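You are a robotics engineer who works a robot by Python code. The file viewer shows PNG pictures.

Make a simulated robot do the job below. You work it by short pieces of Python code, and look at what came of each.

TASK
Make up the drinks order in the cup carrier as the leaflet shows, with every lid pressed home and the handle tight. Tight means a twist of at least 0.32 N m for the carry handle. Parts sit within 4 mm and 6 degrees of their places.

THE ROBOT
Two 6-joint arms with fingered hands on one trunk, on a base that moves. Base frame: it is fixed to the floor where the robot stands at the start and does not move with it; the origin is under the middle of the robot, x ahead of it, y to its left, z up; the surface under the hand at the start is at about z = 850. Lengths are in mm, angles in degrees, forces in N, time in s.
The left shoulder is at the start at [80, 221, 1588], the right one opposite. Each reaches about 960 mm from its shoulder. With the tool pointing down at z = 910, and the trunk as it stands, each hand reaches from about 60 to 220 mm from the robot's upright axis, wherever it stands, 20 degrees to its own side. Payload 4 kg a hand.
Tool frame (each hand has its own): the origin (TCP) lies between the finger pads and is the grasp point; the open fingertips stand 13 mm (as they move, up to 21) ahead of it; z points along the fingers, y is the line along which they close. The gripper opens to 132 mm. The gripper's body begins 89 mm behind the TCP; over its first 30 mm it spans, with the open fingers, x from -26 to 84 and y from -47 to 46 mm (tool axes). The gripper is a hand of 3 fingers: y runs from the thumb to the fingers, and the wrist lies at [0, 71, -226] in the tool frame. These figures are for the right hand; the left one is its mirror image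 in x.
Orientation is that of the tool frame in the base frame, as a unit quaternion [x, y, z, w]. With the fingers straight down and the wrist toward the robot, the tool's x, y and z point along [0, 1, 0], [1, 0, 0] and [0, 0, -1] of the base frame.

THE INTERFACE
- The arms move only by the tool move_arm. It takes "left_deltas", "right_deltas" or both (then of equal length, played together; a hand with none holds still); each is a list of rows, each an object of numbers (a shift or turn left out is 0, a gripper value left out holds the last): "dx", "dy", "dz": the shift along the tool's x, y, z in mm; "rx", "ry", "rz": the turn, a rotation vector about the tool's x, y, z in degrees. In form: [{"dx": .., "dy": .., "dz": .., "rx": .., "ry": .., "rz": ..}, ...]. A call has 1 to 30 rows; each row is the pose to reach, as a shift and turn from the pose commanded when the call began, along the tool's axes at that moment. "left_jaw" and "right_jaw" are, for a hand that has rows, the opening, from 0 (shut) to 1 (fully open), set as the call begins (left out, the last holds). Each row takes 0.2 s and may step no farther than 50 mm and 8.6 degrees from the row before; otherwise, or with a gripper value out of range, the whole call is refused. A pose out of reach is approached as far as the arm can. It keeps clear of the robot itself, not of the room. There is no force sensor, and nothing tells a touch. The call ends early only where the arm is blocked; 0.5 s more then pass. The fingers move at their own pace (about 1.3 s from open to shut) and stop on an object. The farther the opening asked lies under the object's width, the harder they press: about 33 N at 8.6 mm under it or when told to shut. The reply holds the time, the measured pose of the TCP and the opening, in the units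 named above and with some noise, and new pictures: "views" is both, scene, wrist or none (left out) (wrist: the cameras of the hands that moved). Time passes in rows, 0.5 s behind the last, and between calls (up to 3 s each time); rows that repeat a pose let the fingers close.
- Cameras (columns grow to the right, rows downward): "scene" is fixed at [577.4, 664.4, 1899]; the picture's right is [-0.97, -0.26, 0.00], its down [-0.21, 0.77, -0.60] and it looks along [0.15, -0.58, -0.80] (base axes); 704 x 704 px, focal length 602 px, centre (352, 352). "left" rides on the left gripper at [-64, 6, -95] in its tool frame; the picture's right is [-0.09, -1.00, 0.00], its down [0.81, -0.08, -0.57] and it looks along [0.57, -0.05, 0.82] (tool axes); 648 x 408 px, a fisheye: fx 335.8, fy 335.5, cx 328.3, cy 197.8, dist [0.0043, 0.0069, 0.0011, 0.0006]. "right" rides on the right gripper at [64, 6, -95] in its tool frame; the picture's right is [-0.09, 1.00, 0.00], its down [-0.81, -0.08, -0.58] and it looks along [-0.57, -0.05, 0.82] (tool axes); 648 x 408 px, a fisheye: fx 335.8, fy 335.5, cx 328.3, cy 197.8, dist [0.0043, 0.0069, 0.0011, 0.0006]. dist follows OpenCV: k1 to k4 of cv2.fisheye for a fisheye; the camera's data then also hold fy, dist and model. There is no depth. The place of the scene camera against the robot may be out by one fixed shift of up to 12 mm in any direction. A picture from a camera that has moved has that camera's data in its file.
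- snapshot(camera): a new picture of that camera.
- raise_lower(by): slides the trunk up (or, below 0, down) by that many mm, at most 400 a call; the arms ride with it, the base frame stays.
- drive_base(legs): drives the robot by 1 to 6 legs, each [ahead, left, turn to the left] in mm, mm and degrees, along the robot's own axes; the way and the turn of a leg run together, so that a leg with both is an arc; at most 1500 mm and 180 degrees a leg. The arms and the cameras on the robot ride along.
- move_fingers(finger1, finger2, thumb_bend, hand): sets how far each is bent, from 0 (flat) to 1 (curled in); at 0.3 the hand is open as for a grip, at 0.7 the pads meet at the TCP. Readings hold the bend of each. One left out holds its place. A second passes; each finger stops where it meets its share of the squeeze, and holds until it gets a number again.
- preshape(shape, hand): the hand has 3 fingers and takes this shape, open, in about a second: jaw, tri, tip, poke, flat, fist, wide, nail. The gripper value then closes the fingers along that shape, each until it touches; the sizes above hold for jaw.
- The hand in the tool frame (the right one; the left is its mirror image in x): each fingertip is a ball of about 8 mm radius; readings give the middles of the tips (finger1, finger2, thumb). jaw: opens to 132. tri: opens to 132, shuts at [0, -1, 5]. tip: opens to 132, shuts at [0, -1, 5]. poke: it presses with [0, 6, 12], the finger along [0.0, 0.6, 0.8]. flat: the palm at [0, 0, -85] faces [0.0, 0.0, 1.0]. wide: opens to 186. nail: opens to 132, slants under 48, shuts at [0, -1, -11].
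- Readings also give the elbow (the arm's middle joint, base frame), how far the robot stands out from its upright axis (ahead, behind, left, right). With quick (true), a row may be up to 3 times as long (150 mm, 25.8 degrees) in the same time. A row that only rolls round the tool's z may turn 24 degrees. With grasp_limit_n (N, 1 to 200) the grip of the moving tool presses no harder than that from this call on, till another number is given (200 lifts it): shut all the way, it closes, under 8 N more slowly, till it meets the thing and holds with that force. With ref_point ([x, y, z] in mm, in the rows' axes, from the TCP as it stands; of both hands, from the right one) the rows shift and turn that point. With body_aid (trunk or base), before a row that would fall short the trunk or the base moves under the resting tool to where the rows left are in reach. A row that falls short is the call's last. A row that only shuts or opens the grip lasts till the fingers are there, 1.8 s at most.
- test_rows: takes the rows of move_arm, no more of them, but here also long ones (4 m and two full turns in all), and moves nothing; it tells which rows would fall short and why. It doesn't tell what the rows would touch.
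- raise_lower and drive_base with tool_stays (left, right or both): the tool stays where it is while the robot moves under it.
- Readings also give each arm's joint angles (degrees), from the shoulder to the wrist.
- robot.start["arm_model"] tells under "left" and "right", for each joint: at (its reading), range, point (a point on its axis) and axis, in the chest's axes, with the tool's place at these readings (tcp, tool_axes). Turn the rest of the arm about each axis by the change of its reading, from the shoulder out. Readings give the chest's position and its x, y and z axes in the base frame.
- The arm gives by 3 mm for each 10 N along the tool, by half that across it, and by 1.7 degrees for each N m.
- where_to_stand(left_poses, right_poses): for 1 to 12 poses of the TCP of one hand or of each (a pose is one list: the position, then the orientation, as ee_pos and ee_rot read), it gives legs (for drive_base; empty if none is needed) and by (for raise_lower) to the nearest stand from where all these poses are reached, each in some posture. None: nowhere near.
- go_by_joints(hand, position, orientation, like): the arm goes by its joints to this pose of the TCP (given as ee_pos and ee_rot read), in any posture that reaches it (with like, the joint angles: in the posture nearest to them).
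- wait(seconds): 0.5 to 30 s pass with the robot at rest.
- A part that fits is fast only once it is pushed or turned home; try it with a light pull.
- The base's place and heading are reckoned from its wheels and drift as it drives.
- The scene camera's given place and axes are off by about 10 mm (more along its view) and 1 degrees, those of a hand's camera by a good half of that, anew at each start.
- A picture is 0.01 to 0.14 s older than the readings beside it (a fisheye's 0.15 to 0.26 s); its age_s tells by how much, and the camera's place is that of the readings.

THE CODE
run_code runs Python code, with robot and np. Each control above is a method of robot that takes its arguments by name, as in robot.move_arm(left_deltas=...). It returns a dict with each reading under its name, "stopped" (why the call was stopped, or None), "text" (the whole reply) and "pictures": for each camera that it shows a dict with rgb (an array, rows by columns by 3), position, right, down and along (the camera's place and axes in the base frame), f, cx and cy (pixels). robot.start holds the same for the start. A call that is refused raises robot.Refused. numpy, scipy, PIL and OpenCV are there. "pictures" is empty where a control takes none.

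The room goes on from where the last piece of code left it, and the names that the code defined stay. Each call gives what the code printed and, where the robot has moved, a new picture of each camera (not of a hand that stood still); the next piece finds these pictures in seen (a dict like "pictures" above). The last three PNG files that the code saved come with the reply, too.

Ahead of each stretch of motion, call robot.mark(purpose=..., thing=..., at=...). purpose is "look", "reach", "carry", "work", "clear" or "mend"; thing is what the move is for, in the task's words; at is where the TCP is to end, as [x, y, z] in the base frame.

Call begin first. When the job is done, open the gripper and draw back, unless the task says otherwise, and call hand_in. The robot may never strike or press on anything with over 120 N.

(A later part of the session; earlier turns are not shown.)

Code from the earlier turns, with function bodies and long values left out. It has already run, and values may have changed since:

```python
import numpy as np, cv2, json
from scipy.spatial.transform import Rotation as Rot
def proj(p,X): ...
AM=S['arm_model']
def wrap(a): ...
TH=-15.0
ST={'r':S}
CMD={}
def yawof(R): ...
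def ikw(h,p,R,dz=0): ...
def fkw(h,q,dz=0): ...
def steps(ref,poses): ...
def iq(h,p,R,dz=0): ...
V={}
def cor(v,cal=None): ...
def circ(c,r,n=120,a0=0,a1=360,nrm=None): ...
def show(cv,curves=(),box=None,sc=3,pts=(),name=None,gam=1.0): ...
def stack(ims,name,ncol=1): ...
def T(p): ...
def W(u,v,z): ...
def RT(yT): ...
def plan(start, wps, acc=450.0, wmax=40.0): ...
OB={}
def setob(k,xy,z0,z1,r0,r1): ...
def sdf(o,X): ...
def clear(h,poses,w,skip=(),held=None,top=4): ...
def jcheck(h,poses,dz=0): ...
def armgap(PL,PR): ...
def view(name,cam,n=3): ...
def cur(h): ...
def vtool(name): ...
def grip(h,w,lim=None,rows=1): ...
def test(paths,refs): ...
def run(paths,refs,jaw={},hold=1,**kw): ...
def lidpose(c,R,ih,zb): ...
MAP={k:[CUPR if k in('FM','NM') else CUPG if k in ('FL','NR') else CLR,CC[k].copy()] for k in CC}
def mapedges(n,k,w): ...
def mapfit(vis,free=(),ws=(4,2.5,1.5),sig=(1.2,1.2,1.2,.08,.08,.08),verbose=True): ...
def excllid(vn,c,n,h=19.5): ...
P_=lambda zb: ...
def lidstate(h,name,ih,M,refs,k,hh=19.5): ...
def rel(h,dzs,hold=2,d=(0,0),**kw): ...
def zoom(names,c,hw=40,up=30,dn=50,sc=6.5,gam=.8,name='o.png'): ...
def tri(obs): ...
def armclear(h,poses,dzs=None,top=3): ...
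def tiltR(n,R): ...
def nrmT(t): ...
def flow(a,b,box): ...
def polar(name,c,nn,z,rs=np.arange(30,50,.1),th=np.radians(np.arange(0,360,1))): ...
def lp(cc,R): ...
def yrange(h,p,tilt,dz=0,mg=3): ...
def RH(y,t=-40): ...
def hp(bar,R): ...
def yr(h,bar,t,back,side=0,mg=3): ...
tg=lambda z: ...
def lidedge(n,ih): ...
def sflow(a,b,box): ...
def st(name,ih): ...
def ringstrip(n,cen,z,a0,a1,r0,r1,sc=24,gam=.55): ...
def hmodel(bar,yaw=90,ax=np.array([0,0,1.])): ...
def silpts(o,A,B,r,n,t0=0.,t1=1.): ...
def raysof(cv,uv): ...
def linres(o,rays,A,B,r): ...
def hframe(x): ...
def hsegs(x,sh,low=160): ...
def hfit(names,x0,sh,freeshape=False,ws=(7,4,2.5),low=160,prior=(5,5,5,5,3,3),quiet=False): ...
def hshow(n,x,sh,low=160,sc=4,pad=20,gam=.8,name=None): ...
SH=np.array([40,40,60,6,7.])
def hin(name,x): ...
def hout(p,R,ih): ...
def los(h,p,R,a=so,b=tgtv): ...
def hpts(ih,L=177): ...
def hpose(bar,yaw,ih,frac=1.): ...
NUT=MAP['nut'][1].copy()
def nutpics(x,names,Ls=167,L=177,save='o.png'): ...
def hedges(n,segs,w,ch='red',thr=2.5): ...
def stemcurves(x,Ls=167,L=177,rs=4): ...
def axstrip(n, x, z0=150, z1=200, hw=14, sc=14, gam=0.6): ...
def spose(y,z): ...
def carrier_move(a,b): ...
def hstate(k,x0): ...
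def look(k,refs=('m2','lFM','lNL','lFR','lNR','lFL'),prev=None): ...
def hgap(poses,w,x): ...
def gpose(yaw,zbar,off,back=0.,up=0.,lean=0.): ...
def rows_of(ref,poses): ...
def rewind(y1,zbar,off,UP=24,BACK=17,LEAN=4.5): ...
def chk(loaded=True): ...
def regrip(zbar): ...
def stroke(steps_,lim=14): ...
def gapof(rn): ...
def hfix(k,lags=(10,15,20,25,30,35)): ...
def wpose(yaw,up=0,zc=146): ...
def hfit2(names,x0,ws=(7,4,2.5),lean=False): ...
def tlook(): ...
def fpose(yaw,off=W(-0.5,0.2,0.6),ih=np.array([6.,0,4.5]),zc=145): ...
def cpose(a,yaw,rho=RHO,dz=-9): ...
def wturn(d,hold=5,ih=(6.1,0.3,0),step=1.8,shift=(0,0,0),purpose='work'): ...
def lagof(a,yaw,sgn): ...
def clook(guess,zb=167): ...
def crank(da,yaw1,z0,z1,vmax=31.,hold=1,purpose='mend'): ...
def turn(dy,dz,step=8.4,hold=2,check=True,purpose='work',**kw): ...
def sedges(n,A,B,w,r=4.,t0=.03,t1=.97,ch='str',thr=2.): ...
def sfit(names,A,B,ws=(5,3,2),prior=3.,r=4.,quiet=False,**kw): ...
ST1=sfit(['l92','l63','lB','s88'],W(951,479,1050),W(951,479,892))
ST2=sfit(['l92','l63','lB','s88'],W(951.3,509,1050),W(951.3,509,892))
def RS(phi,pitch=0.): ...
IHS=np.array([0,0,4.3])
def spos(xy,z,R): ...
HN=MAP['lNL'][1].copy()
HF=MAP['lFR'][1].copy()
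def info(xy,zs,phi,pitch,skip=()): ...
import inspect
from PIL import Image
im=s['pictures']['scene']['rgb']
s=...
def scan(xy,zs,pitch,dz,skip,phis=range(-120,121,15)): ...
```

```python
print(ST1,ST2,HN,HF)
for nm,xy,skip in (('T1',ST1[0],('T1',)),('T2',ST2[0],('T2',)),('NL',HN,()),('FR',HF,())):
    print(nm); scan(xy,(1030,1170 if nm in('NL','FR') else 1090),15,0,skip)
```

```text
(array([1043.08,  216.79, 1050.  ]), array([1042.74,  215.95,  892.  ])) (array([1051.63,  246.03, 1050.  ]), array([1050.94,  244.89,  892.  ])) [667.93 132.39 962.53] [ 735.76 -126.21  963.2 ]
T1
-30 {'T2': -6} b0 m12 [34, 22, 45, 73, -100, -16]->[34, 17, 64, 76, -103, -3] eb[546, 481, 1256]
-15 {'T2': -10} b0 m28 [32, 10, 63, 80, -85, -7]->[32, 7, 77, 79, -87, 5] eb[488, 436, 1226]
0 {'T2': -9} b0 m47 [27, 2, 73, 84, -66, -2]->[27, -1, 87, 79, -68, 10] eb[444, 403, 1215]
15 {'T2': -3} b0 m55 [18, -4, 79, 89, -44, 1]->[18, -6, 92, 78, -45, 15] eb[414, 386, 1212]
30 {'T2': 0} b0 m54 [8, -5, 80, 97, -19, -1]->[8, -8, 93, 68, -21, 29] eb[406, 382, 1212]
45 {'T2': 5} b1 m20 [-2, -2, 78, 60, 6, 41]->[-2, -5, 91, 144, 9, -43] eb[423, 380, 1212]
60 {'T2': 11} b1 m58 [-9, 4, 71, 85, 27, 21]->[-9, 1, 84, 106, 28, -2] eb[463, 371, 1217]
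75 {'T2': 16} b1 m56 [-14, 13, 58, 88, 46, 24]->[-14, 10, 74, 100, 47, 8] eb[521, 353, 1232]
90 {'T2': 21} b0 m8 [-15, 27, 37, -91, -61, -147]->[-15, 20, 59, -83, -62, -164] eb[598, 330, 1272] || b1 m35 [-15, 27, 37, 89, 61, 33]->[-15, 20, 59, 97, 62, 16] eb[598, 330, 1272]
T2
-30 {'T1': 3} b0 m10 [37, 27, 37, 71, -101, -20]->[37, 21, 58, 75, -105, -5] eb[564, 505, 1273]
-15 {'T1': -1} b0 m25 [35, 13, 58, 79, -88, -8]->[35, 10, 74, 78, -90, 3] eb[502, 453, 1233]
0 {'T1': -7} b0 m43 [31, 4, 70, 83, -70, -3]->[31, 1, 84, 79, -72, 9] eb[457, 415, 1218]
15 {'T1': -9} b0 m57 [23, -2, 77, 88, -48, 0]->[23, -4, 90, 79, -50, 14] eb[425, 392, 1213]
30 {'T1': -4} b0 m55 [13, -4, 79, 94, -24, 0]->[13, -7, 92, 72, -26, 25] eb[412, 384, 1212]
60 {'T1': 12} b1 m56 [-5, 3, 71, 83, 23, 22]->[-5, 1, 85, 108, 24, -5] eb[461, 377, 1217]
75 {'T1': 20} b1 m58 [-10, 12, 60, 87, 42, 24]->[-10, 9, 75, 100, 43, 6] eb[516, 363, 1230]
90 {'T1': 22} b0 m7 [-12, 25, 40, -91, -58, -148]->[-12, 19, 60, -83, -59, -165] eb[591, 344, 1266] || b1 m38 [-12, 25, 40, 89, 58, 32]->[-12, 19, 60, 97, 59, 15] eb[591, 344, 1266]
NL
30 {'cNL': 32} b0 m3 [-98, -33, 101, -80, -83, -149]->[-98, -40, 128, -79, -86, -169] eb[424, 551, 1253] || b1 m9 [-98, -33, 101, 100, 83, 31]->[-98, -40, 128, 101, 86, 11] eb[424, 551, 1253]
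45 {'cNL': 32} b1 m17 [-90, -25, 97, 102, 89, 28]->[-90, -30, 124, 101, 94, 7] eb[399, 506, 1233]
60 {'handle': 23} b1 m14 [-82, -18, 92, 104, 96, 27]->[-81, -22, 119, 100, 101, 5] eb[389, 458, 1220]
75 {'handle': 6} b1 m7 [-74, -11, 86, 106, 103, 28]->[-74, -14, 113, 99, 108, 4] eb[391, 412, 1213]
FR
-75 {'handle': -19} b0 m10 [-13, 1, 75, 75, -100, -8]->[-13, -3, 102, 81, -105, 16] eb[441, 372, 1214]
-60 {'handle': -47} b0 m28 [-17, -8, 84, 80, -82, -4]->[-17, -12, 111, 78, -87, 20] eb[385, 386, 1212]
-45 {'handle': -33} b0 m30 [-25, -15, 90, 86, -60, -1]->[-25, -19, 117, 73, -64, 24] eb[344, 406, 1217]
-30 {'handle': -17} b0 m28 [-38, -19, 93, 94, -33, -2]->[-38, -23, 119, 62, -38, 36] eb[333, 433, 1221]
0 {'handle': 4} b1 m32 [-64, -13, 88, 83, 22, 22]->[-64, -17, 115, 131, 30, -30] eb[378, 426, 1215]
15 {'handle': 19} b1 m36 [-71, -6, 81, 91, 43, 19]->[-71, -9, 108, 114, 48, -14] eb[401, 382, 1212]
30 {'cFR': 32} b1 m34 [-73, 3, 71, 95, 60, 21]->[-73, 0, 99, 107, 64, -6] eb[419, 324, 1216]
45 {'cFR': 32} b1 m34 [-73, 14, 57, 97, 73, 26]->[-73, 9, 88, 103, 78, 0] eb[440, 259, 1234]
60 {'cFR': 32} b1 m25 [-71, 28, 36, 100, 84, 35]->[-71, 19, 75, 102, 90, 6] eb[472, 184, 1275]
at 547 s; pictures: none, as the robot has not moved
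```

```python
print(SH)
def pq(p,R): return [float(x) for x in p]+[float(x) for x in Rot.from_matrix(R).as_quat()]
for nm,xy,phis,zs in (('NL',HN,(35,40,45,50,55,60),(1028,1175)),('FR',HF,(15,25,35),(1028,1175)),('T1',ST1[0],(62,),(1028,1175))):
    for phi in phis:
        R=RS(phi,10); r=robot.where_to_stand(left_poses=[pq(spos(xy,z,R),R) for z in zs])
        print(nm,phi,r['text'][:150].replace('\n',' | '),[[ (q[[0,1,3,4,5,6]].round().astype(int).tolist(),round(m)) for q,m in ikw('left',spos(xy,z,R),R) if q[5]>0] for z in zs])
```

```text
[40. 40. 60.  6.  7.]
NL 35 legs: [] | by: 0.0 [[([-97, -28, 95, 97, 87, 30], 10)], [([-96, -36, 124, 98, 90, 8], 11)]]
NL 40 legs: [] | by: 0.0 [[([-94, -26, 93, 98, 89, 29], 13)], [([-93, -33, 123, 98, 92, 7], 14)]]
NL 45 legs: [] | by: 0.0 [[([-91, -23, 92, 99, 91, 29], 16)], [([-91, -30, 121, 98, 95, 6], 16)]]
NL 50 legs: [] | by: 0.0 [[([-88, -21, 90, 100, 94, 28], 19)], [([-88, -27, 120, 97, 97, 5], 18)]]
NL 55 legs: [] | by: 0.0 [[([-85, -18, 88, 100, 96, 28], 19)], [([-85, -24, 118, 97, 99, 4], 16)]]
NL 60 legs: [] | by: 0.0 [[([-82, -16, 87, 101, 98, 27], 17)], [([-82, -21, 116, 97, 102, 3], 13)]]
FR 15 legs: [] | by: -100.0 [[([-71, -5, 76, 83, 45, 25], 36)], [([-71, -9, 106, 107, 47, -10], 36)]]
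FR 25 legs: [] | by: -200.0 [[([-73, 2, 69, 87, 57, 24], 34)], [([-73, -3, 100, 103, 59, -6], 34)]]
FR 35 legs: [] | by: -200.0 [[([-74, 9, 61, 90, 66, 26], 33)], [([-74, 3, 93, 101, 69, -3], 33)]]
T1 62 legs: [] | by: -100.0 [[([-11, 6, 64, 73, 33, 32], 62)], [([-11, 1, 95, 114, 35, -17], 50)]]
at 547 s; pictures: scene
```

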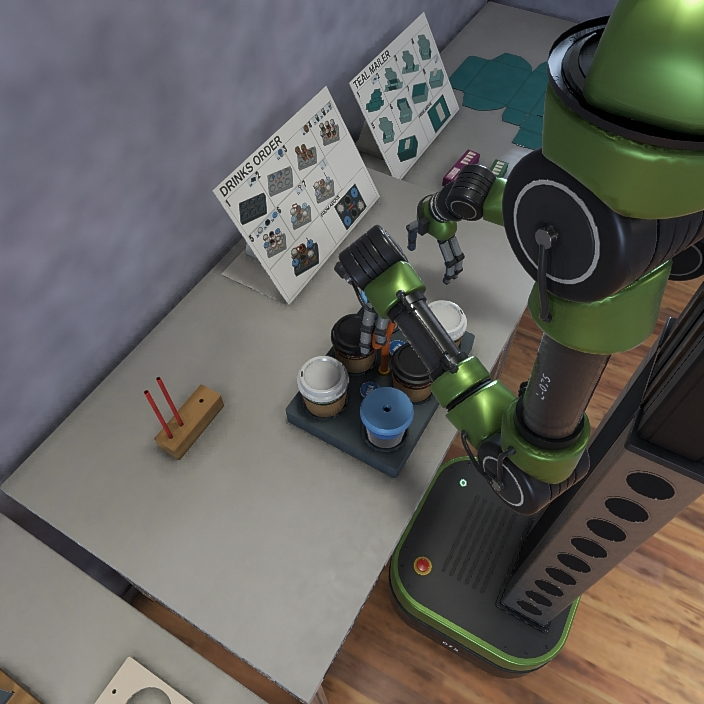

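```python
BR={'left':1,'right':-1}
def iq(h,p,R,dz=0):
    s=[(q,m) for q,m in ikw(h,np.array(p,float),R,dz) if q[5]*BR[h]>0]; return s[0][0] if s else None
cR=cur('right'); cL=cur('left')
for phi in (15,20,25,30,35):
    R=RS(phi,10); PL=[(spos(HF,z,R),R) for z in (1028,1100,1175)]
    print(phi,'gap now',armgap(PL,[cR]),[ (v,armgap(PL,[(W(700,v,1000),RT(160))]),armgap(PL,[(W(700,v,1000),RT(130))])) for v in (-200,-260,-320)],clear('left',PL,26,top=2),armclear('left',PL,top=2))
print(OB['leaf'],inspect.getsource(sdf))
XH=np.r_[NUT[:2],1065.5,90.15,0,0]
print([ (T(a).round(),T(b).round()) for a,b,*_ in hsegs(XH,SH)][:2])
p0,R0=CMD['left']; print(T(p0),T(cL[0]),wrap(yawof(R0)-TH),wrap(yawof(cL[1])-TH))
for d in (0,3,6,9):
    a=p0+R0@np.array([5.2,.6,0]); Z=Rot.from_euler('z',d,degrees=True).as_matrix(); P1=(a+Z@(p0-a),Z@R0)
    print(d,[hgap([P1,(P1[0]+[0,0,20],P1[1]),(P1[0]+[0,0,40],P1[1])],w,XH) for w in (110,118,126)])
```

```text
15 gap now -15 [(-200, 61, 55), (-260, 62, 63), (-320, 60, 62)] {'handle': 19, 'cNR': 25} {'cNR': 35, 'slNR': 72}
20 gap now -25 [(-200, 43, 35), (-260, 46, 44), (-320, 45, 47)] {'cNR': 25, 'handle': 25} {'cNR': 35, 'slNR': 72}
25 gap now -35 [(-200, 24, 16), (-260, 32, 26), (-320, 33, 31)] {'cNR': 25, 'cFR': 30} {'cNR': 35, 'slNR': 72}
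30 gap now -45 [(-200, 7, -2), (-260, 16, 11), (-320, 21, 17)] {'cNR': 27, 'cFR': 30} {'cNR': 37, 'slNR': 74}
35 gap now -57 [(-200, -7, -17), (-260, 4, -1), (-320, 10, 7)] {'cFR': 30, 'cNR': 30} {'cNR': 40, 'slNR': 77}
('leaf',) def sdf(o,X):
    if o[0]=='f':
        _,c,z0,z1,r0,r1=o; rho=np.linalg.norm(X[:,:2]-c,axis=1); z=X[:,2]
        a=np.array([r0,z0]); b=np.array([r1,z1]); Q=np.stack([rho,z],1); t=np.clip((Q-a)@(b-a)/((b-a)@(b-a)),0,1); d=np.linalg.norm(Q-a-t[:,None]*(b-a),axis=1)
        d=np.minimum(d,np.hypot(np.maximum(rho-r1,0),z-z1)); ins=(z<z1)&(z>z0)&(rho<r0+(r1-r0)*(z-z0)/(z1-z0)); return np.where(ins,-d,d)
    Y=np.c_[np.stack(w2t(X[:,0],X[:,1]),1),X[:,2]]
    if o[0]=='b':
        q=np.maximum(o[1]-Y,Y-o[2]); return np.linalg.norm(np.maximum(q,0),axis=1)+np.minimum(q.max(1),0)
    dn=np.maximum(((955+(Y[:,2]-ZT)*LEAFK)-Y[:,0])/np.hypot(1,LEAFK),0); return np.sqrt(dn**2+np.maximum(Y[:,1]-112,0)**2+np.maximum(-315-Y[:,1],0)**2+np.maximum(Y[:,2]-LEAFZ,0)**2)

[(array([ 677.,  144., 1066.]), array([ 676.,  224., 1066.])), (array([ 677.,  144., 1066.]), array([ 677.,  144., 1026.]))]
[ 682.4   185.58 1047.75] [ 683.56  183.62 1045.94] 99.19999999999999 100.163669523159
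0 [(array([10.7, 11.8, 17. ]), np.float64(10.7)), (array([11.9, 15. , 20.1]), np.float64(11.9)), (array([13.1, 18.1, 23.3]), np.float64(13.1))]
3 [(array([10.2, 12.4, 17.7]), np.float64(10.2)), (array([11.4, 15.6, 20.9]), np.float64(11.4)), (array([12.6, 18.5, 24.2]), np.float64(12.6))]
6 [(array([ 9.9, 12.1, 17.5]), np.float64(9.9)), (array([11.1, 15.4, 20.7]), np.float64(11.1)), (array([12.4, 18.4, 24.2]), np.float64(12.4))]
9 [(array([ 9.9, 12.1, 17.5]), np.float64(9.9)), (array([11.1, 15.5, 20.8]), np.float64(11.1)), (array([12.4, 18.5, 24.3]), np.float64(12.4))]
at 547 s; pictures: none, as the robot has not moved
```

```python
p0,R0=CMD['left']; a=p0+R0@np.array([5.2,.6,0]); off=(cL[0]-p0)*[1,1,0]
def tw(d,k): Z=Rot.from_euler('z',d,degrees=True).as_matrix(); return (a+Z@(p0-a)+off*k,Z@R0)
PL=[tw(1.2,.5),tw(2.4,1),tw(3,1)]
PL+=plan(PL[-1],[(PL[-1][0]+[0,0,62],PL[-1][1],130)])
rR=CMD['right']; print(T(rR[0]),T(cR[0]))
PR=plan(rR,[(W(700,-245,1010),RT(155),170)])
print(len(PL),len(PR),clear('right',[rR]+PR,100),jcheck('right',PR),jcheck('left',PL),hgap(PL,118,XH)[1])
t=test({'left':PL,'right':PR},{'left':CMD['left'],'right':rR}); print(t)
if t=='ok':
    robot.mark(purpose='clear',thing='carry handle',at=list(map(float,PL[-1][0])))
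    r=run({'left':PL,'right':PR},{'left':CMD['left'],'right':rR},jaw={'left':118},hold=1,check=False)
    print(r['left_fingertips'],r['left_shape'],r['left_joint angles'])
```

```text
[704.53 -71.91 960.  ] [703.95 -72.7  959.72]
7 8 {'cNR': 60, 'slNR': 65, 'carrier': 73, 'cFR': 84} margin -13 maxstep 176 elbow z 1217 q [  34.  -16.    0.  115. -174.   60.  -10.] margin 20 maxstep 4 elbow z 1212 q [-26. -10.   0. 127.  31. -90. 135.] 9.8
right hand would fall short: row 4, 5, 6, 7, 8 (row 4: joint 6 at its end (1 is at the shoulder); short by 5.0 mm and 0.0 degrees; another posture of the arm reaches the last pose; with body_aid the robot looks for a place from which the rows are in reach)
at 547 s; pictures: scene
```

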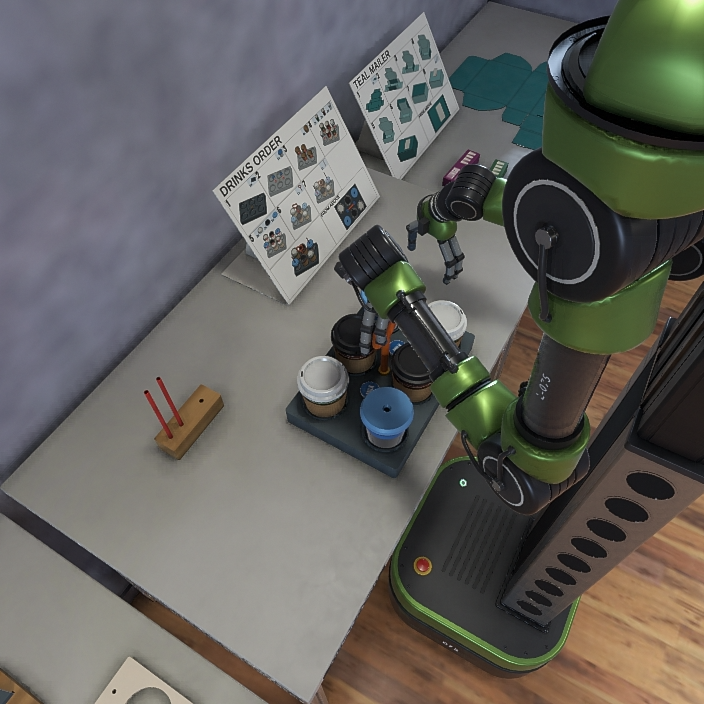

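```python
R=RS(18,10); PLf=[(spos(HF,z,R),R) for z in (1028,1100,1175)]
for u,v,z,y in ((700,-245,1000,120),(720,-230,990,120),(720,-250,990,100),(740,-250,990,110),(720,-300,990,100),(720,-200,990,130)):
    PR=plan(rR,[(W(u,v,z),RT(y),170)])
    print(u,v,z,y,len(PR),armgap(PLf,[PR[-1]]),clear('right',[rR]+PR,100,top=2),jcheck('right',PR),test({'right':PR},{'right':rR})[:100])
```

```text
700 -245 1000 120 8 48 {'cNR': 60, 'slNR': 65} margin 22 maxstep 5 elbow z 1215 q [  26.  -14.    0.  112.  -24.  -65. -142.] ok
720 -230 990 120 7 45 {'cNR': 60, 'slNR': 65} margin 22 maxstep 5 elbow z 1214 q [  22.  -13.    0.  109.  -26.  -66. -137.] ok
720 -250 990 100 10 46 {'cNR': 60, 'slNR': 65} margin 23 maxstep 4 elbow z 1211 q [  22.   -9.    0.  106.  -34.  -76. -119.] ok
740 -250 990 110 9 45 {'cNR': 60, 'slNR': 65} margin 22 maxstep 4 elbow z 1211 q [  22.   -7.    0.  104.  -31.  -71. -128.] ok
720 -300 990 100 10 51 {'cNR': 60, 'slNR': 65} margin 22 maxstep 5 elbow z 1211 q [  30.   -5.    0.  102.  -32.  -72. -126.] ok
720 -200 990 130 6 42 {'cNR': 60, 'slNR': 65} margin 22 maxstep 5 elbow z 1216 q [  18.  -15.    0.  111.  -23.  -63. -143.] ok
at 547 s; pictures: scene
```

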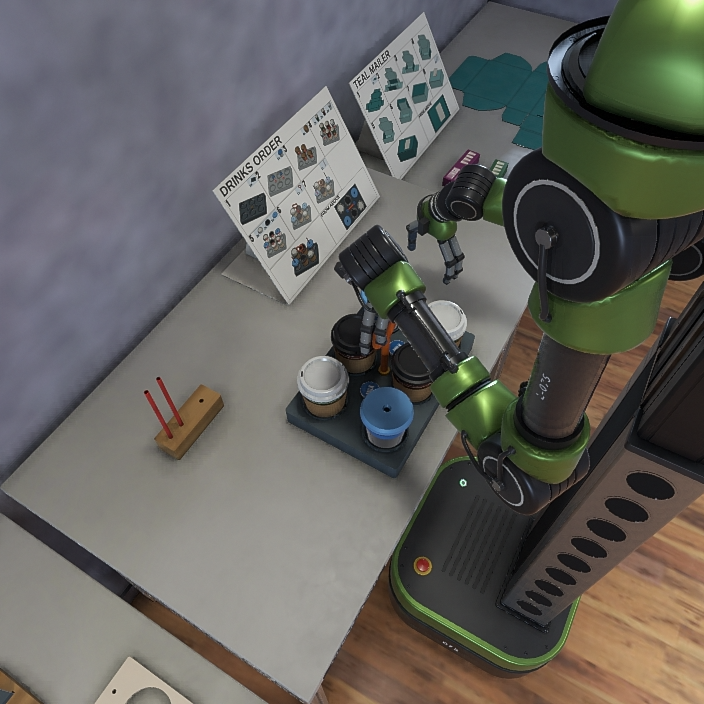

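```python
PR=plan(rR,[(W(715,-235,995),RT(122),170)])
t=test({'left':PL,'right':PR},{'left':CMD['left'],'right':rR}); print(t,len(PR))
if t=='ok':
    robot.mark(purpose='clear',thing='carry handle',at=list(map(float,PL[-1][0])))
    r=run({'left':PL,'right':PR},{'left':CMD['left'],'right':rR},jaw={'left':118},hold=0,check=False)
    print(r['left_fingertips'],r['left_shape'],r['left_joint angles'])
    view('s242','scene',6); view('l142','left',3)
    XH2=hfit2(['s242','l142'],XH)
```

```text
ok 7
t=548.7 left: T[ 683.94  182.92 1110.  ] err [ 0.41 -0.98  0.25] yawT 102.1 tilt [-0.06  0.19] grip 120.3 chestz 1586.6
t=548.7 right: T[ 714.34 -236.43  994.63] err [-0.66 -1.43 -0.37] yawT 122.2 tilt [ 0.23 -0.15] grip 98.3 chestz 1586.6
[[-11.4, 70.5, 4.6], [12.8, 67.2, 4.7], [0.3, -68.0, 3.9]] jaw [-27.0, -9.4, 0.0, 127.1, 30.1, -90.1, 136.2]
['s242', 'l142'] bar-nut [  0.45   0.5  166.95] heading 90.35 lean [0. 0.] edge bias [-0.01  0.97] rms 0.39
at 549 s; pictures: scene, right, left
```

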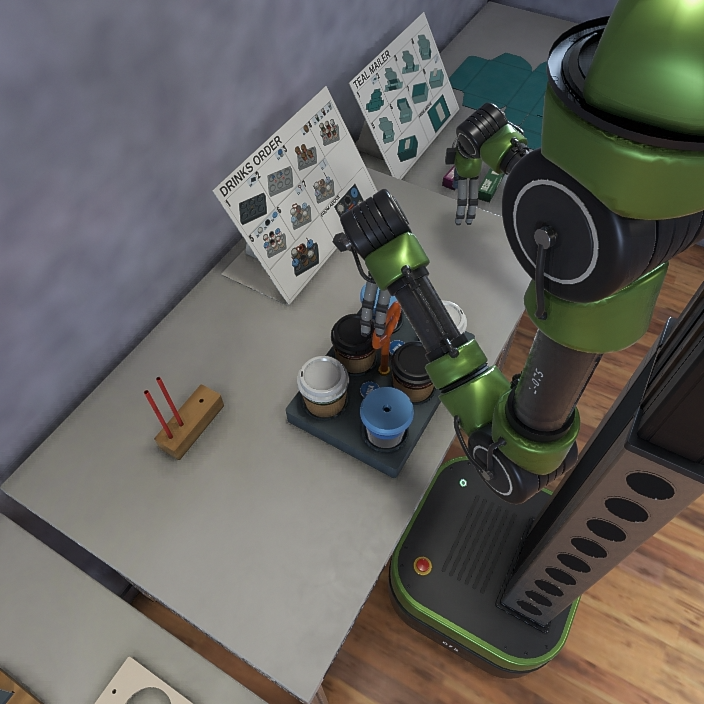

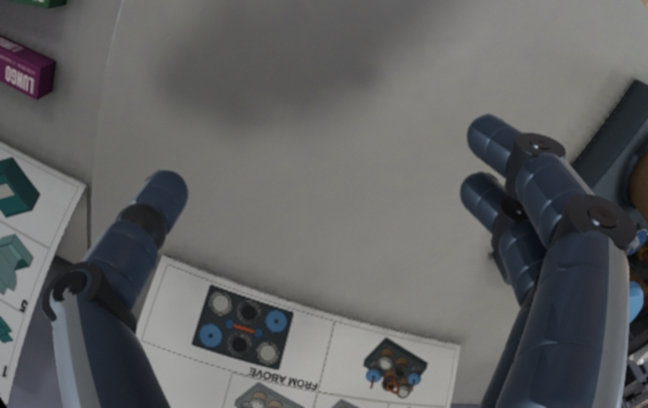

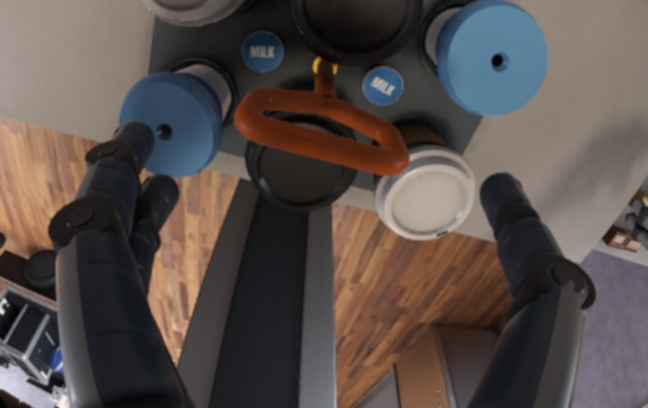

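```python
def hz(phi): return W(np.cos(np.radians(phi)),np.sin(np.radians(phi)),0)
def jpath(h,start,qs,end,n,prof=None):
    # smooth joint-space curve (Bezier through control points qs), sampled as n tool poses
    qs=np.array(qs,float); k=len(qs)-1
    from math import comb
    f=lambda t:sum(comb(k,i)*t**i*(1-t)**(k-i)*qs[i] for i in range(k+1))
    ts=np.linspace(0,1,300); F=[fkw(h,f(t))[:2] for t in ts]
    dp=np.array([np.linalg.norm(b[0]-a[0]) for a,b in zip(F,F[1:])]); da=np.array([np.degrees(Rot.from_matrix(a[1].T@b[1]).magnitude()) for a,b in zip(F,F[1:])])
    s=np.r_[0,np.cumsum(np.hypot(dp/45,da/8))]; print('len',round(s[-1],1),'mm',dp.sum().round(),'deg',da.sum().round())
    w=np.minimum(np.minimum(np.arange(n)+.6,n-np.arange(n)-.5)/2.5,1); u=np.cumsum(w)/w.sum()
    out=[];Q=[]
    for x in u:
        t=np.interp(x*s[-1],s,ts); out.append(fkw(h,f(t))[:2]); Q.append(f(t))
    out[-1]=end; return out,np.array(Q)
PH=62; RG=RS(PH,10); G1=spos(ST1[0],1029,RG); PRE=(G1-hz(PH)*42+[0,0,4],RG)
q0=[q for q,m in ikw('left',*CMD['left']) if q[5]<0][0]; q1=iq('left',*PRE); print(q0.round(),q1.round())
for qm in (None,):
    P,Q=jpath('left',CMD['left'],[q0,q1],PRE,22)
    for (p,R),q in zip(P,Q): print(T(p).round(),q[[0,1,3,4,5,6]].round(),T(R[:,2]).round(2),clear('left',[(p,R)]*2,60,top=2))
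    print(steps(CMD['left'],P))
```

```text
[-26.  -9.   0. 127.  30. -90. 136.] [-17.   4.   0.  67.  79.  39.  26.]
len 21.1 mm 587.0 deg 133.0
[ 690.  180. 1108.] [-26.  -9. 126.  31. -89. 135.] [ 0.02 -0.02 -1.  ] {'handle': 22, 'stem': 92}
[ 706.  168. 1104.] [-26.  -8. 124.  33. -84. 131.] [ 0.07 -0.06 -1.  ] {'handle': 16, 'stem': 84}
[ 734.  153. 1100.] [-26.  -8. 121.  35. -78. 125.] [ 0.16 -0.13 -0.98] {'handle': 28, 'stem': 81}
[ 762.  139. 1097.] [-25.  -7. 118.  38. -71. 119.] [ 0.25 -0.18 -0.95] {'handle': 53, 'cFM': 90}
[ 791.  129. 1096.] [-25.  -6. 114.  40. -64. 113.] [ 0.35 -0.23 -0.91] {'handle': 76, 'cFM': 85}
[ 821.  123. 1096.] [-24.  -6. 111.  43. -56. 107.] [ 0.45 -0.26 -0.86] {'cFM': 86, 'handle': 97}
[ 851.  123. 1097.] [-23.  -5. 108.  46. -49. 101.] [ 0.55 -0.27 -0.79] {'cFM': 96, 'handle': 116}
[ 880.  129. 1098.] [-23.  -4. 104.  49. -41.  94.] [ 0.64 -0.25 -0.73] {'cFM': 109, 'handle': 111}
[ 907.  141. 1098.] [-22.  -3. 101.  52. -34.  88.] [ 0.72 -0.2  -0.66] {'handle': 101, 'cFM': 122}
[ 931.  158. 1097.] [-22.  -2.  97.  55. -26.  82.] [ 0.79 -0.14 -0.6 ] {'handle': 88, 'cFM': 130}
[ 951.  180. 1095.] [-21.  -2.  94.  57. -19.  76.] [ 0.84 -0.05 -0.55] {'handle': 78, 'leaf': 121}
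[ 966.  205. 1091.] [-21.  -1.  91.  60. -12.  70.] [ 0.87  0.05 -0.5 ] {'handle': 68, 'leaf': 115}
[ 977.  232. 1086.] [-20.  -0.  88.  62.  -6.  64.] [ 0.88  0.16 -0.45] {'handle': 60, 'leaf': 120}
[ 983.  261. 1080.] [-20.   0.  85.  65.   0.  59.] [ 0.87  0.27 -0.41] {'handle': 52, 'cFL': 108}
[ 985.  290. 1073.] [-20.   1.  82.  67.   7.  54.] [ 0.85  0.38 -0.38] {'handle': 47, 'cFL': 96}
[ 983.  318. 1066.] [-19.   2.  79.  69.  12.  49.] [ 0.81  0.48 -0.34] {'handle': 42, 'cFL': 84}
[ 978.  346. 1059.] [-19.   2.  77.  71.  18.  44.] [ 0.75  0.58 -0.31] {'handle': 39, 'cFL': 73}
[ 969.  373. 1051.] [-18.   3.  74.  74.  24.  39.] [ 0.69  0.67 -0.28] {'handle': 36, 'cFL': 61}
[ 957.  398. 1045.] [-18.   3.  72.  76.  29.  34.] [ 0.61  0.75 -0.24] {'handle': 35, 'T1': 43}
[ 943.  421. 1038.] [-17.   4.  69.  78.  34.  30.] [ 0.53  0.82 -0.21] {'handle': 35, 'T1': 36}
[ 933.  434. 1035.] [-17.   4.  68.  79.  38.  27.] [ 0.48  0.86 -0.18] {'cFL': 35, 'handle': 35}
[ 930.  439. 1034.] [-17.   4.  67.  79.  39.  26.] [ 0.46  0.87 -0.17] {'cFL': 33, 'handle': 35}
(np.float64(31.757276635196842), np.float64(6.985642614604146))
at 549 s; pictures: none, as the robot has not moved
```

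```python
qm=(q0*.6+q1*.4)+np.array([0,0,0,9,0,0,0])
P,Q=jpath('left',CMD['left'],[q0,qm,q1],PRE,22)
print(clear('left',[CMD['left']]+P,60),clear('left',P[:4],118),armclear('left',P[-6:]),steps(CMD['left'],P)); print(Q[10:17][:,[0,1,3,4,5,6]].round(1))
ref={'left':CMD['left']}
print('path',test({'left':P},ref))
hov=lambda xy,phi,z=1175:(spos(xy,z,RS(phi,10)),RS(phi,10))
G=(G1,RG)
print('FR',test({'left':P+[G,hov(ST1[0],PH,1110),hov((ST1[0]+HF)/2,40,1240),hov(HF,18),hov(HF,18,1028)]},ref))
print('NL',test({'left':P+[G,hov(ST1[0],PH,1110),hov((ST1[0]+HN)/2,55,1180),hov(HN,48),hov(HN,48,1028)]},ref))
```

```text
len 22.0 mm 613.0 deg 138.0
{'handle': 22, 'cFL': 32, 'T1': 35, 'cFM': 45} {'handle': 19, 'stem': 91, 'cFM': 102, 'cFL': 111} {'handle': 38, 'cFL': 45, 'cFM': 56} (np.float64(31.875846219473562), np.float64(7.143941662910095))
[[-21.4  -1.7  98.6  57.  -20.   76.1]
 [-20.9  -1.   95.1  59.7 -12.8  70. ]
 [-20.4  -0.3  91.6  62.3  -6.   64.2]
 [-19.9   0.4  88.3  64.8   0.5  58.7]
 [-19.5   1.   85.   67.1   6.7  53.4]
 [-19.1   1.7  81.8  69.4  12.7  48.3]
 [-18.7   2.3  78.7  71.6  18.4  43.5]]
path ok
FR ok
NL ok
at 549 s; pictures: scene
```

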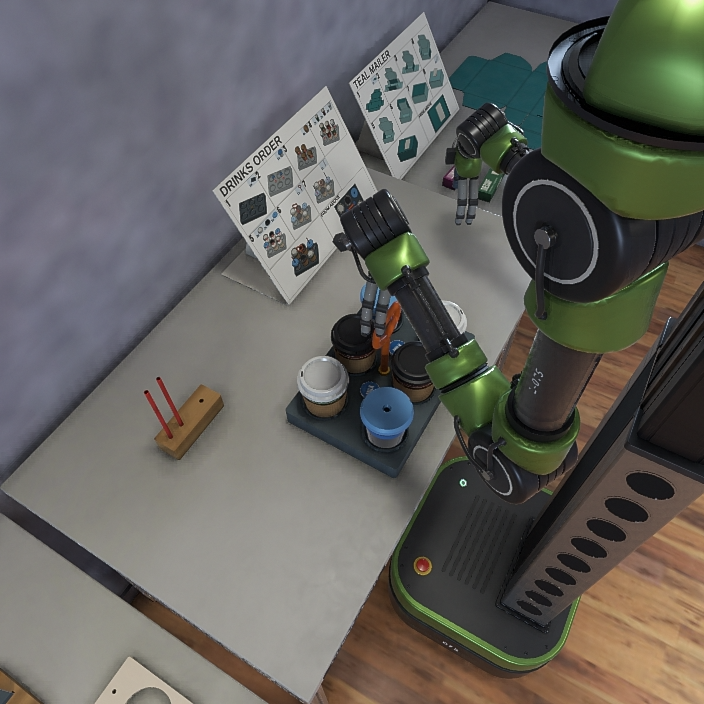

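```python
robot.mark(purpose='reach',thing='first straw',at=list(map(float,G1)))
r=run({'left':P},{'left':CMD['left']},jaw={'left':28},hold=2,check=False,grasp_limit_n=8)
print(r['left_joint angles'],r['left_fingertips'],T(np.array(r['left_elbow'])))
view('s243','scene',8); view('l143','left',4)
p,R=cur('left'); print('rot err',np.degrees(Rot.from_matrix(CMD['left'][1].T@R).as_rotvec()))
Image.fromarray(V['l143']['rgb']).resize((1296,816),Image.LANCZOS).save('left.png')
```

```text
t=553.7 left: T[ 930.05  438.18 1033.41] err [ 0.33 -0.37 -0.33] yawT 152.1 tilt [26.42 49.84] grip 27.6 chestz 1586.8
[-17.4, 3.7, 0.0, 68.5, 79.8, 38.8, 25.6] [[-11.6, 21.4, 5.6], [11.9, 22.0, 4.9], [0.5, -23.0, 3.9]] [ 460.22  363.81 1217.  ]
rot err [-0.07  0.11 -0.02]
at 554 s; pictures: scene, left, left.png
```

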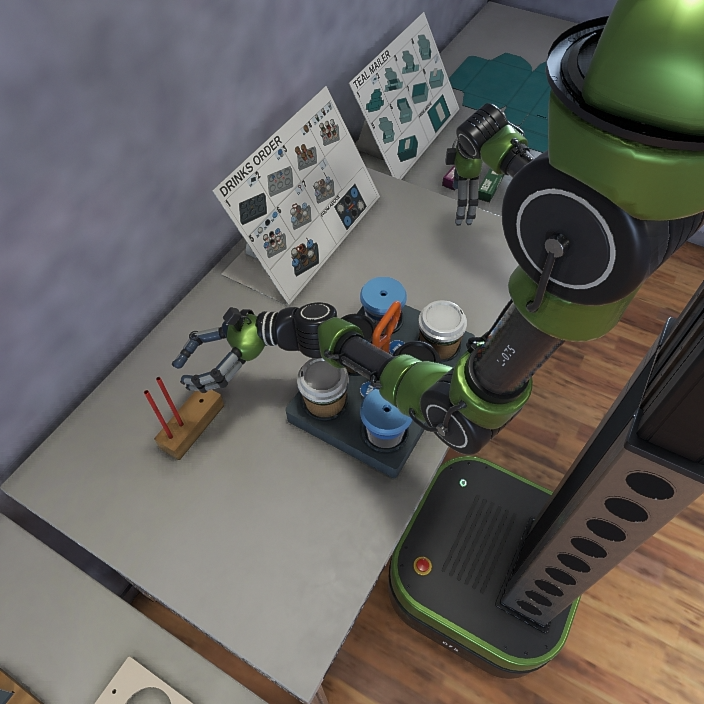

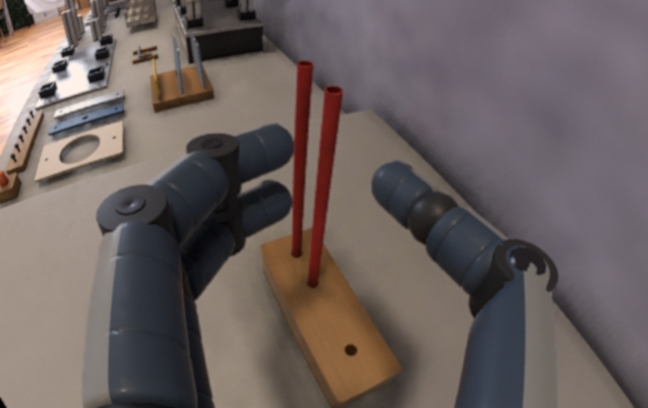

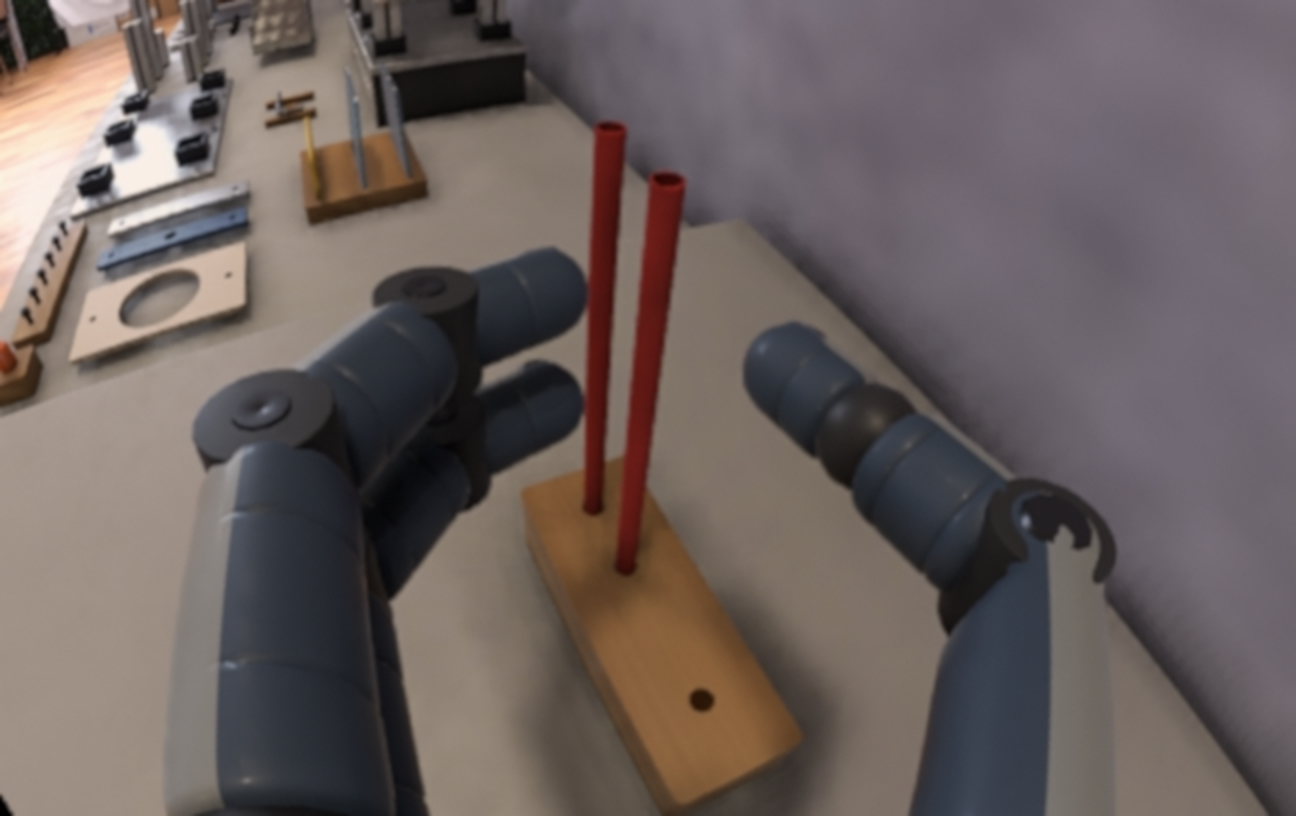

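```python
S1=sfit(['s243','l143'],*ST1,ws=(8,4,2.5),r=3.65); S2=sfit(['s243','l143'],*ST2,ws=(8,4,2.5),r=3.65)
print('old',T(ST1[0]),T(ST1[1]),T(ST2[0]),T(ST2[1]))
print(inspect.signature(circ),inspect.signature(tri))
cv=cor(V['l143']); cs=cor(V['s243'])
def ring(c,r,n=40): a=np.linspace(0,2*np.pi,n); return np.asarray(c)+r*np.c_[np.cos(a),np.sin(a),0*a]
cur_=[ring(S1[0],3.65),ring(S2[0],3.65),ring(S1[1]-[0,0,2],3.65),ring(S2[1]-[0,0,2],3.65)]+[X for S in (S1,S2) for X,s in silpts(cv['position'],*S,3.65,30,0,1)]
u=proj(cs,S1[0])
cs_=cur_[:4]+[X for S in (S1,S2) for X,s in silpts(cs['position'],*S,3.65,12,0,1)]
stack([show(cv,cur_,(260,45,410,305),4),show(cs,cs_,(135,345,245,455),9)],'o.png',2)
p,R=vtool('l143'); print('S1 in tool',R.T@(S1[0]-p),R.T@(S1[1]-p))
```

```text
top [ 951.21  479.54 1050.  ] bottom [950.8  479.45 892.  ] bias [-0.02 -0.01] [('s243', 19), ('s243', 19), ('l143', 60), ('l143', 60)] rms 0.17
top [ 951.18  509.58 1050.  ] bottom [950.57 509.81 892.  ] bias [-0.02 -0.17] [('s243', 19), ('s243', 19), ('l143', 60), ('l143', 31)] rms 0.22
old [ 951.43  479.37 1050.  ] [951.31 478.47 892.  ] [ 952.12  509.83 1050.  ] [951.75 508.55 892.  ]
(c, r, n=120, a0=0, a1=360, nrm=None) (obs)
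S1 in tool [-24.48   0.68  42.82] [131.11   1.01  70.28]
at 554 s; pictures: o.png
```

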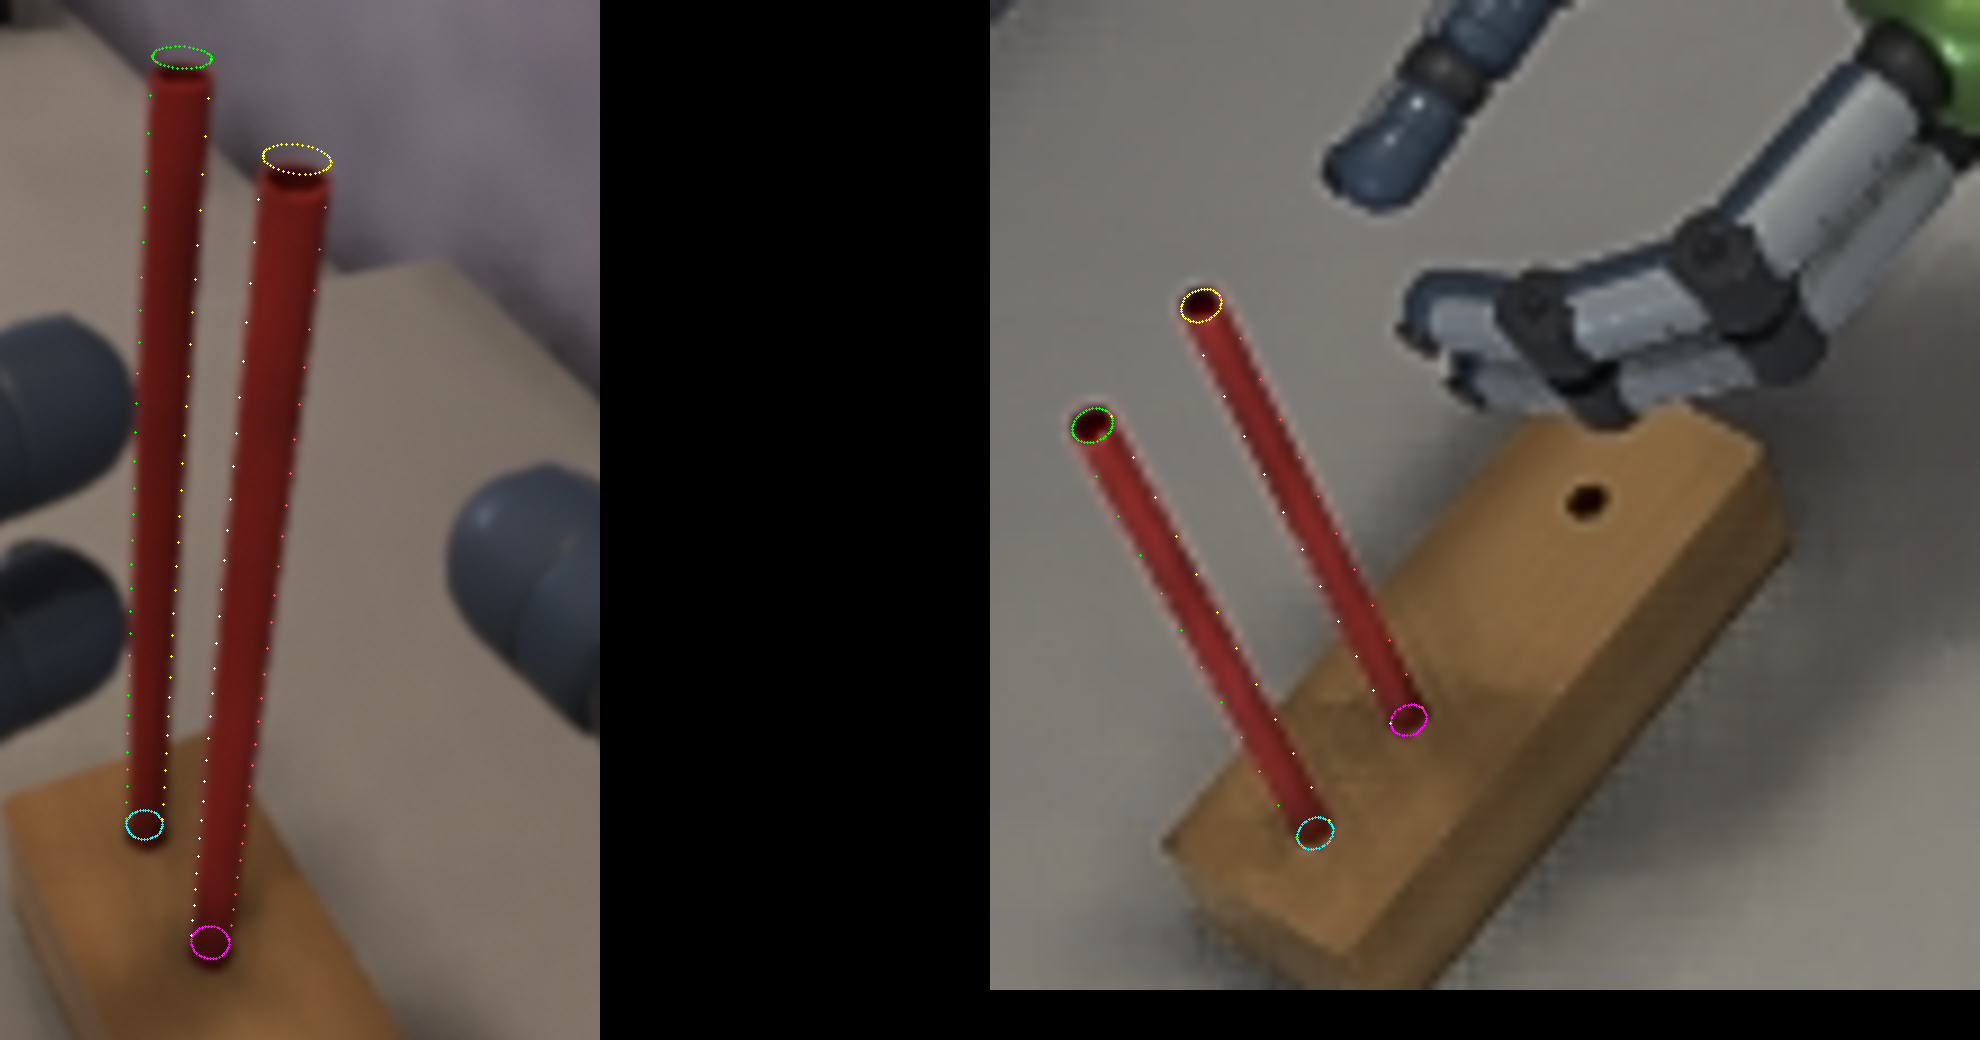

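```python
IHS=np.array([0,-.6,4.5])
def sat(S,z): A,B=S; return B+(A-B)*(z-B[2])/(A[2]-B[2])
e=vtool('l143')[0]-CMD['left'][0]; print('tool-cmd',T(e),T(cur('left')[0]-CMD['left'][0]))
G1=spos(sat(S1,1026),1026,RG)-e*[.5,.5,0]
c0=CMD['left']; P=plan(c0,[(G1,RG,70)]); print(len(P),clear('left',[c0]+P,28,top=4))
r=run({'left':P},{'left':c0},hold=2)
view('s244','scene',8); view('l144','left',4)
S1b=sfit(['s244','l144'],S1[0]-[0,0,45],S1[1],ws=(6,3,2.5),r=3.65)
p,R=vtool('l144'); print('in tool',R.T@(sat(S1b,1026)-p),R.T@(sat(S1,1026)-p),r['left_fingertips'])
Image.fromarray(V['l144']['rgb']).resize((1296,816),Image.LANCZOS).save('left.png')
```

```text
tool-cmd [ 0.33 -0.37 -0.33] [ 0.33 -0.37 -0.33]
4 {'T1': 9, 'T2': 13, 'cFL': 27, 'handle': 35}
t=555.2 left: T[ 949.38  476.08 1026.97] err [1.01 0.   0.19] yawT 152.2 tilt [26.29 49.92] grip 27.6 chestz 1586.8
top [ 952.45  479.39 1005.  ] bottom [951.99 478.64 892.  ] bias [-0.03  0.19] [('s244', 9), ('s244', 9), ('l144', 41), ('l144', 41)] rms 0.2
in tool [ 0.16 -1.18  4.62] [0.28 0.05 3.98] [[-11.6, 21.4, 5.6], [11.9, 22.0, 4.9], [0.5, -23.0, 3.9]]
at 555 s; pictures: scene, left, left.png
```

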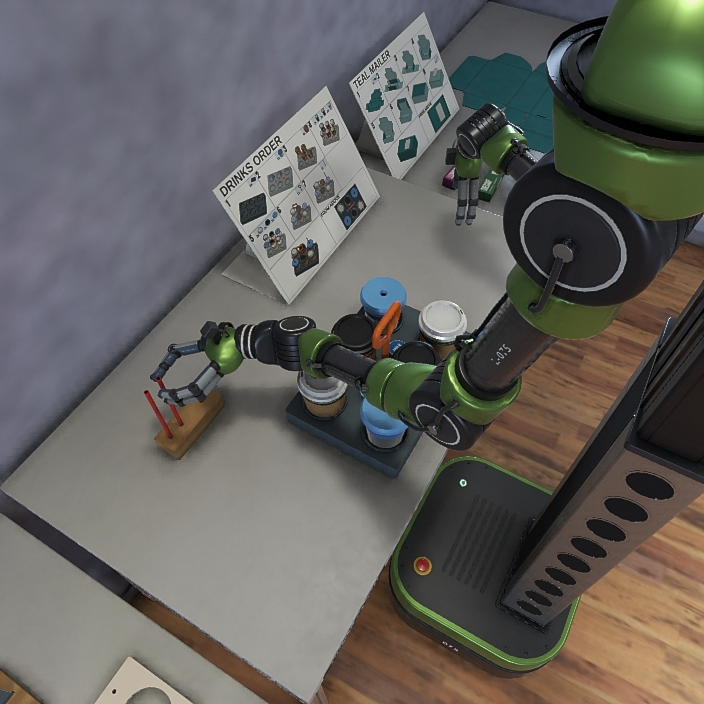

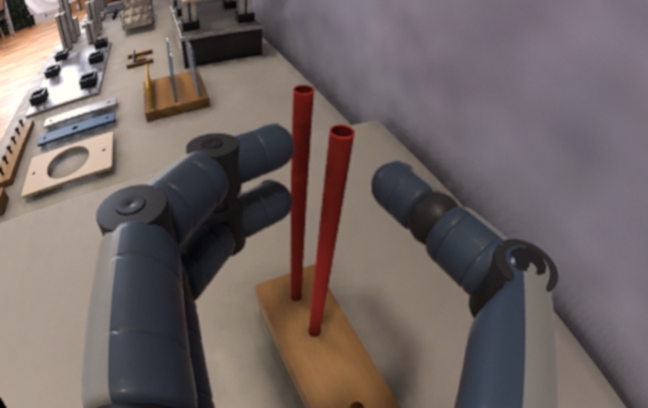

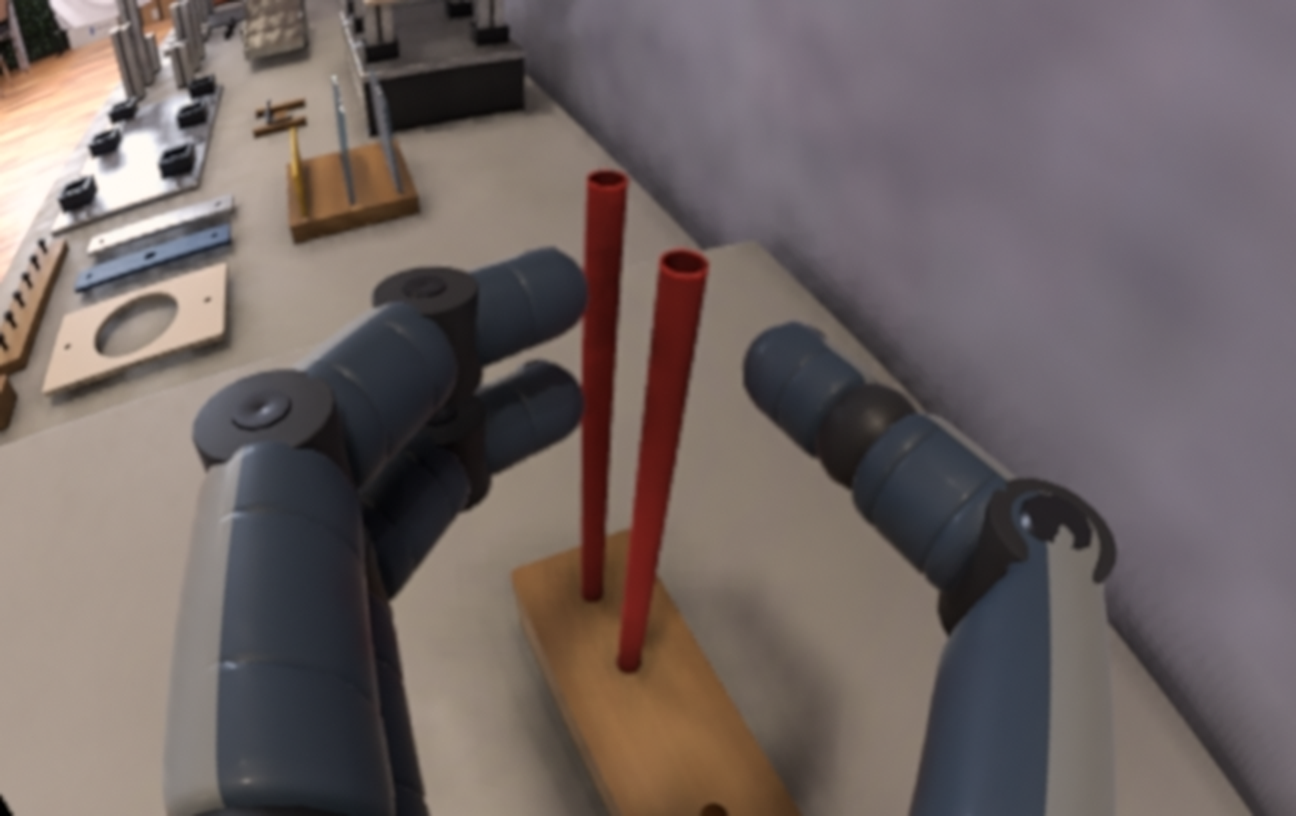

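```python
r=grip('left',0,lim=8)
view('s245','scene',8); view('l145','left',4)
S1c=sfit(['s245','l145'],S1b[0],S1b[1],ws=(6,3,2.5),r=3.65)
p,R=vtool('l145'); print('in tool',R.T@(sat(S1c,1026)-p),R.T@(S1c[1]-p))
Image.fromarray(V['l145']['rgb']).resize((1296,816),Image.LANCZOS).save('left.png')
```

```text
t 556.8 grip 4.9 tips [[-12.2, 9.3, 5.0], [11.9, 9.9, 4.5], [-0.1, -9.8, 3.1]] pos [ 948.6   475.72 1027.6 ] None
top [ 950.87  479.01 1005.  ] bottom [952.05 479.04 892.  ] bias [-0.04  0.3 ] [('s245', 11), ('s245', 11), ('l145', 40), ('l145', 38)] rms 0.22
in tool [0.12 0.1  3.37] [131.95  -1.4   27.4 ]
at 557 s; pictures: scene, left, left.png
```

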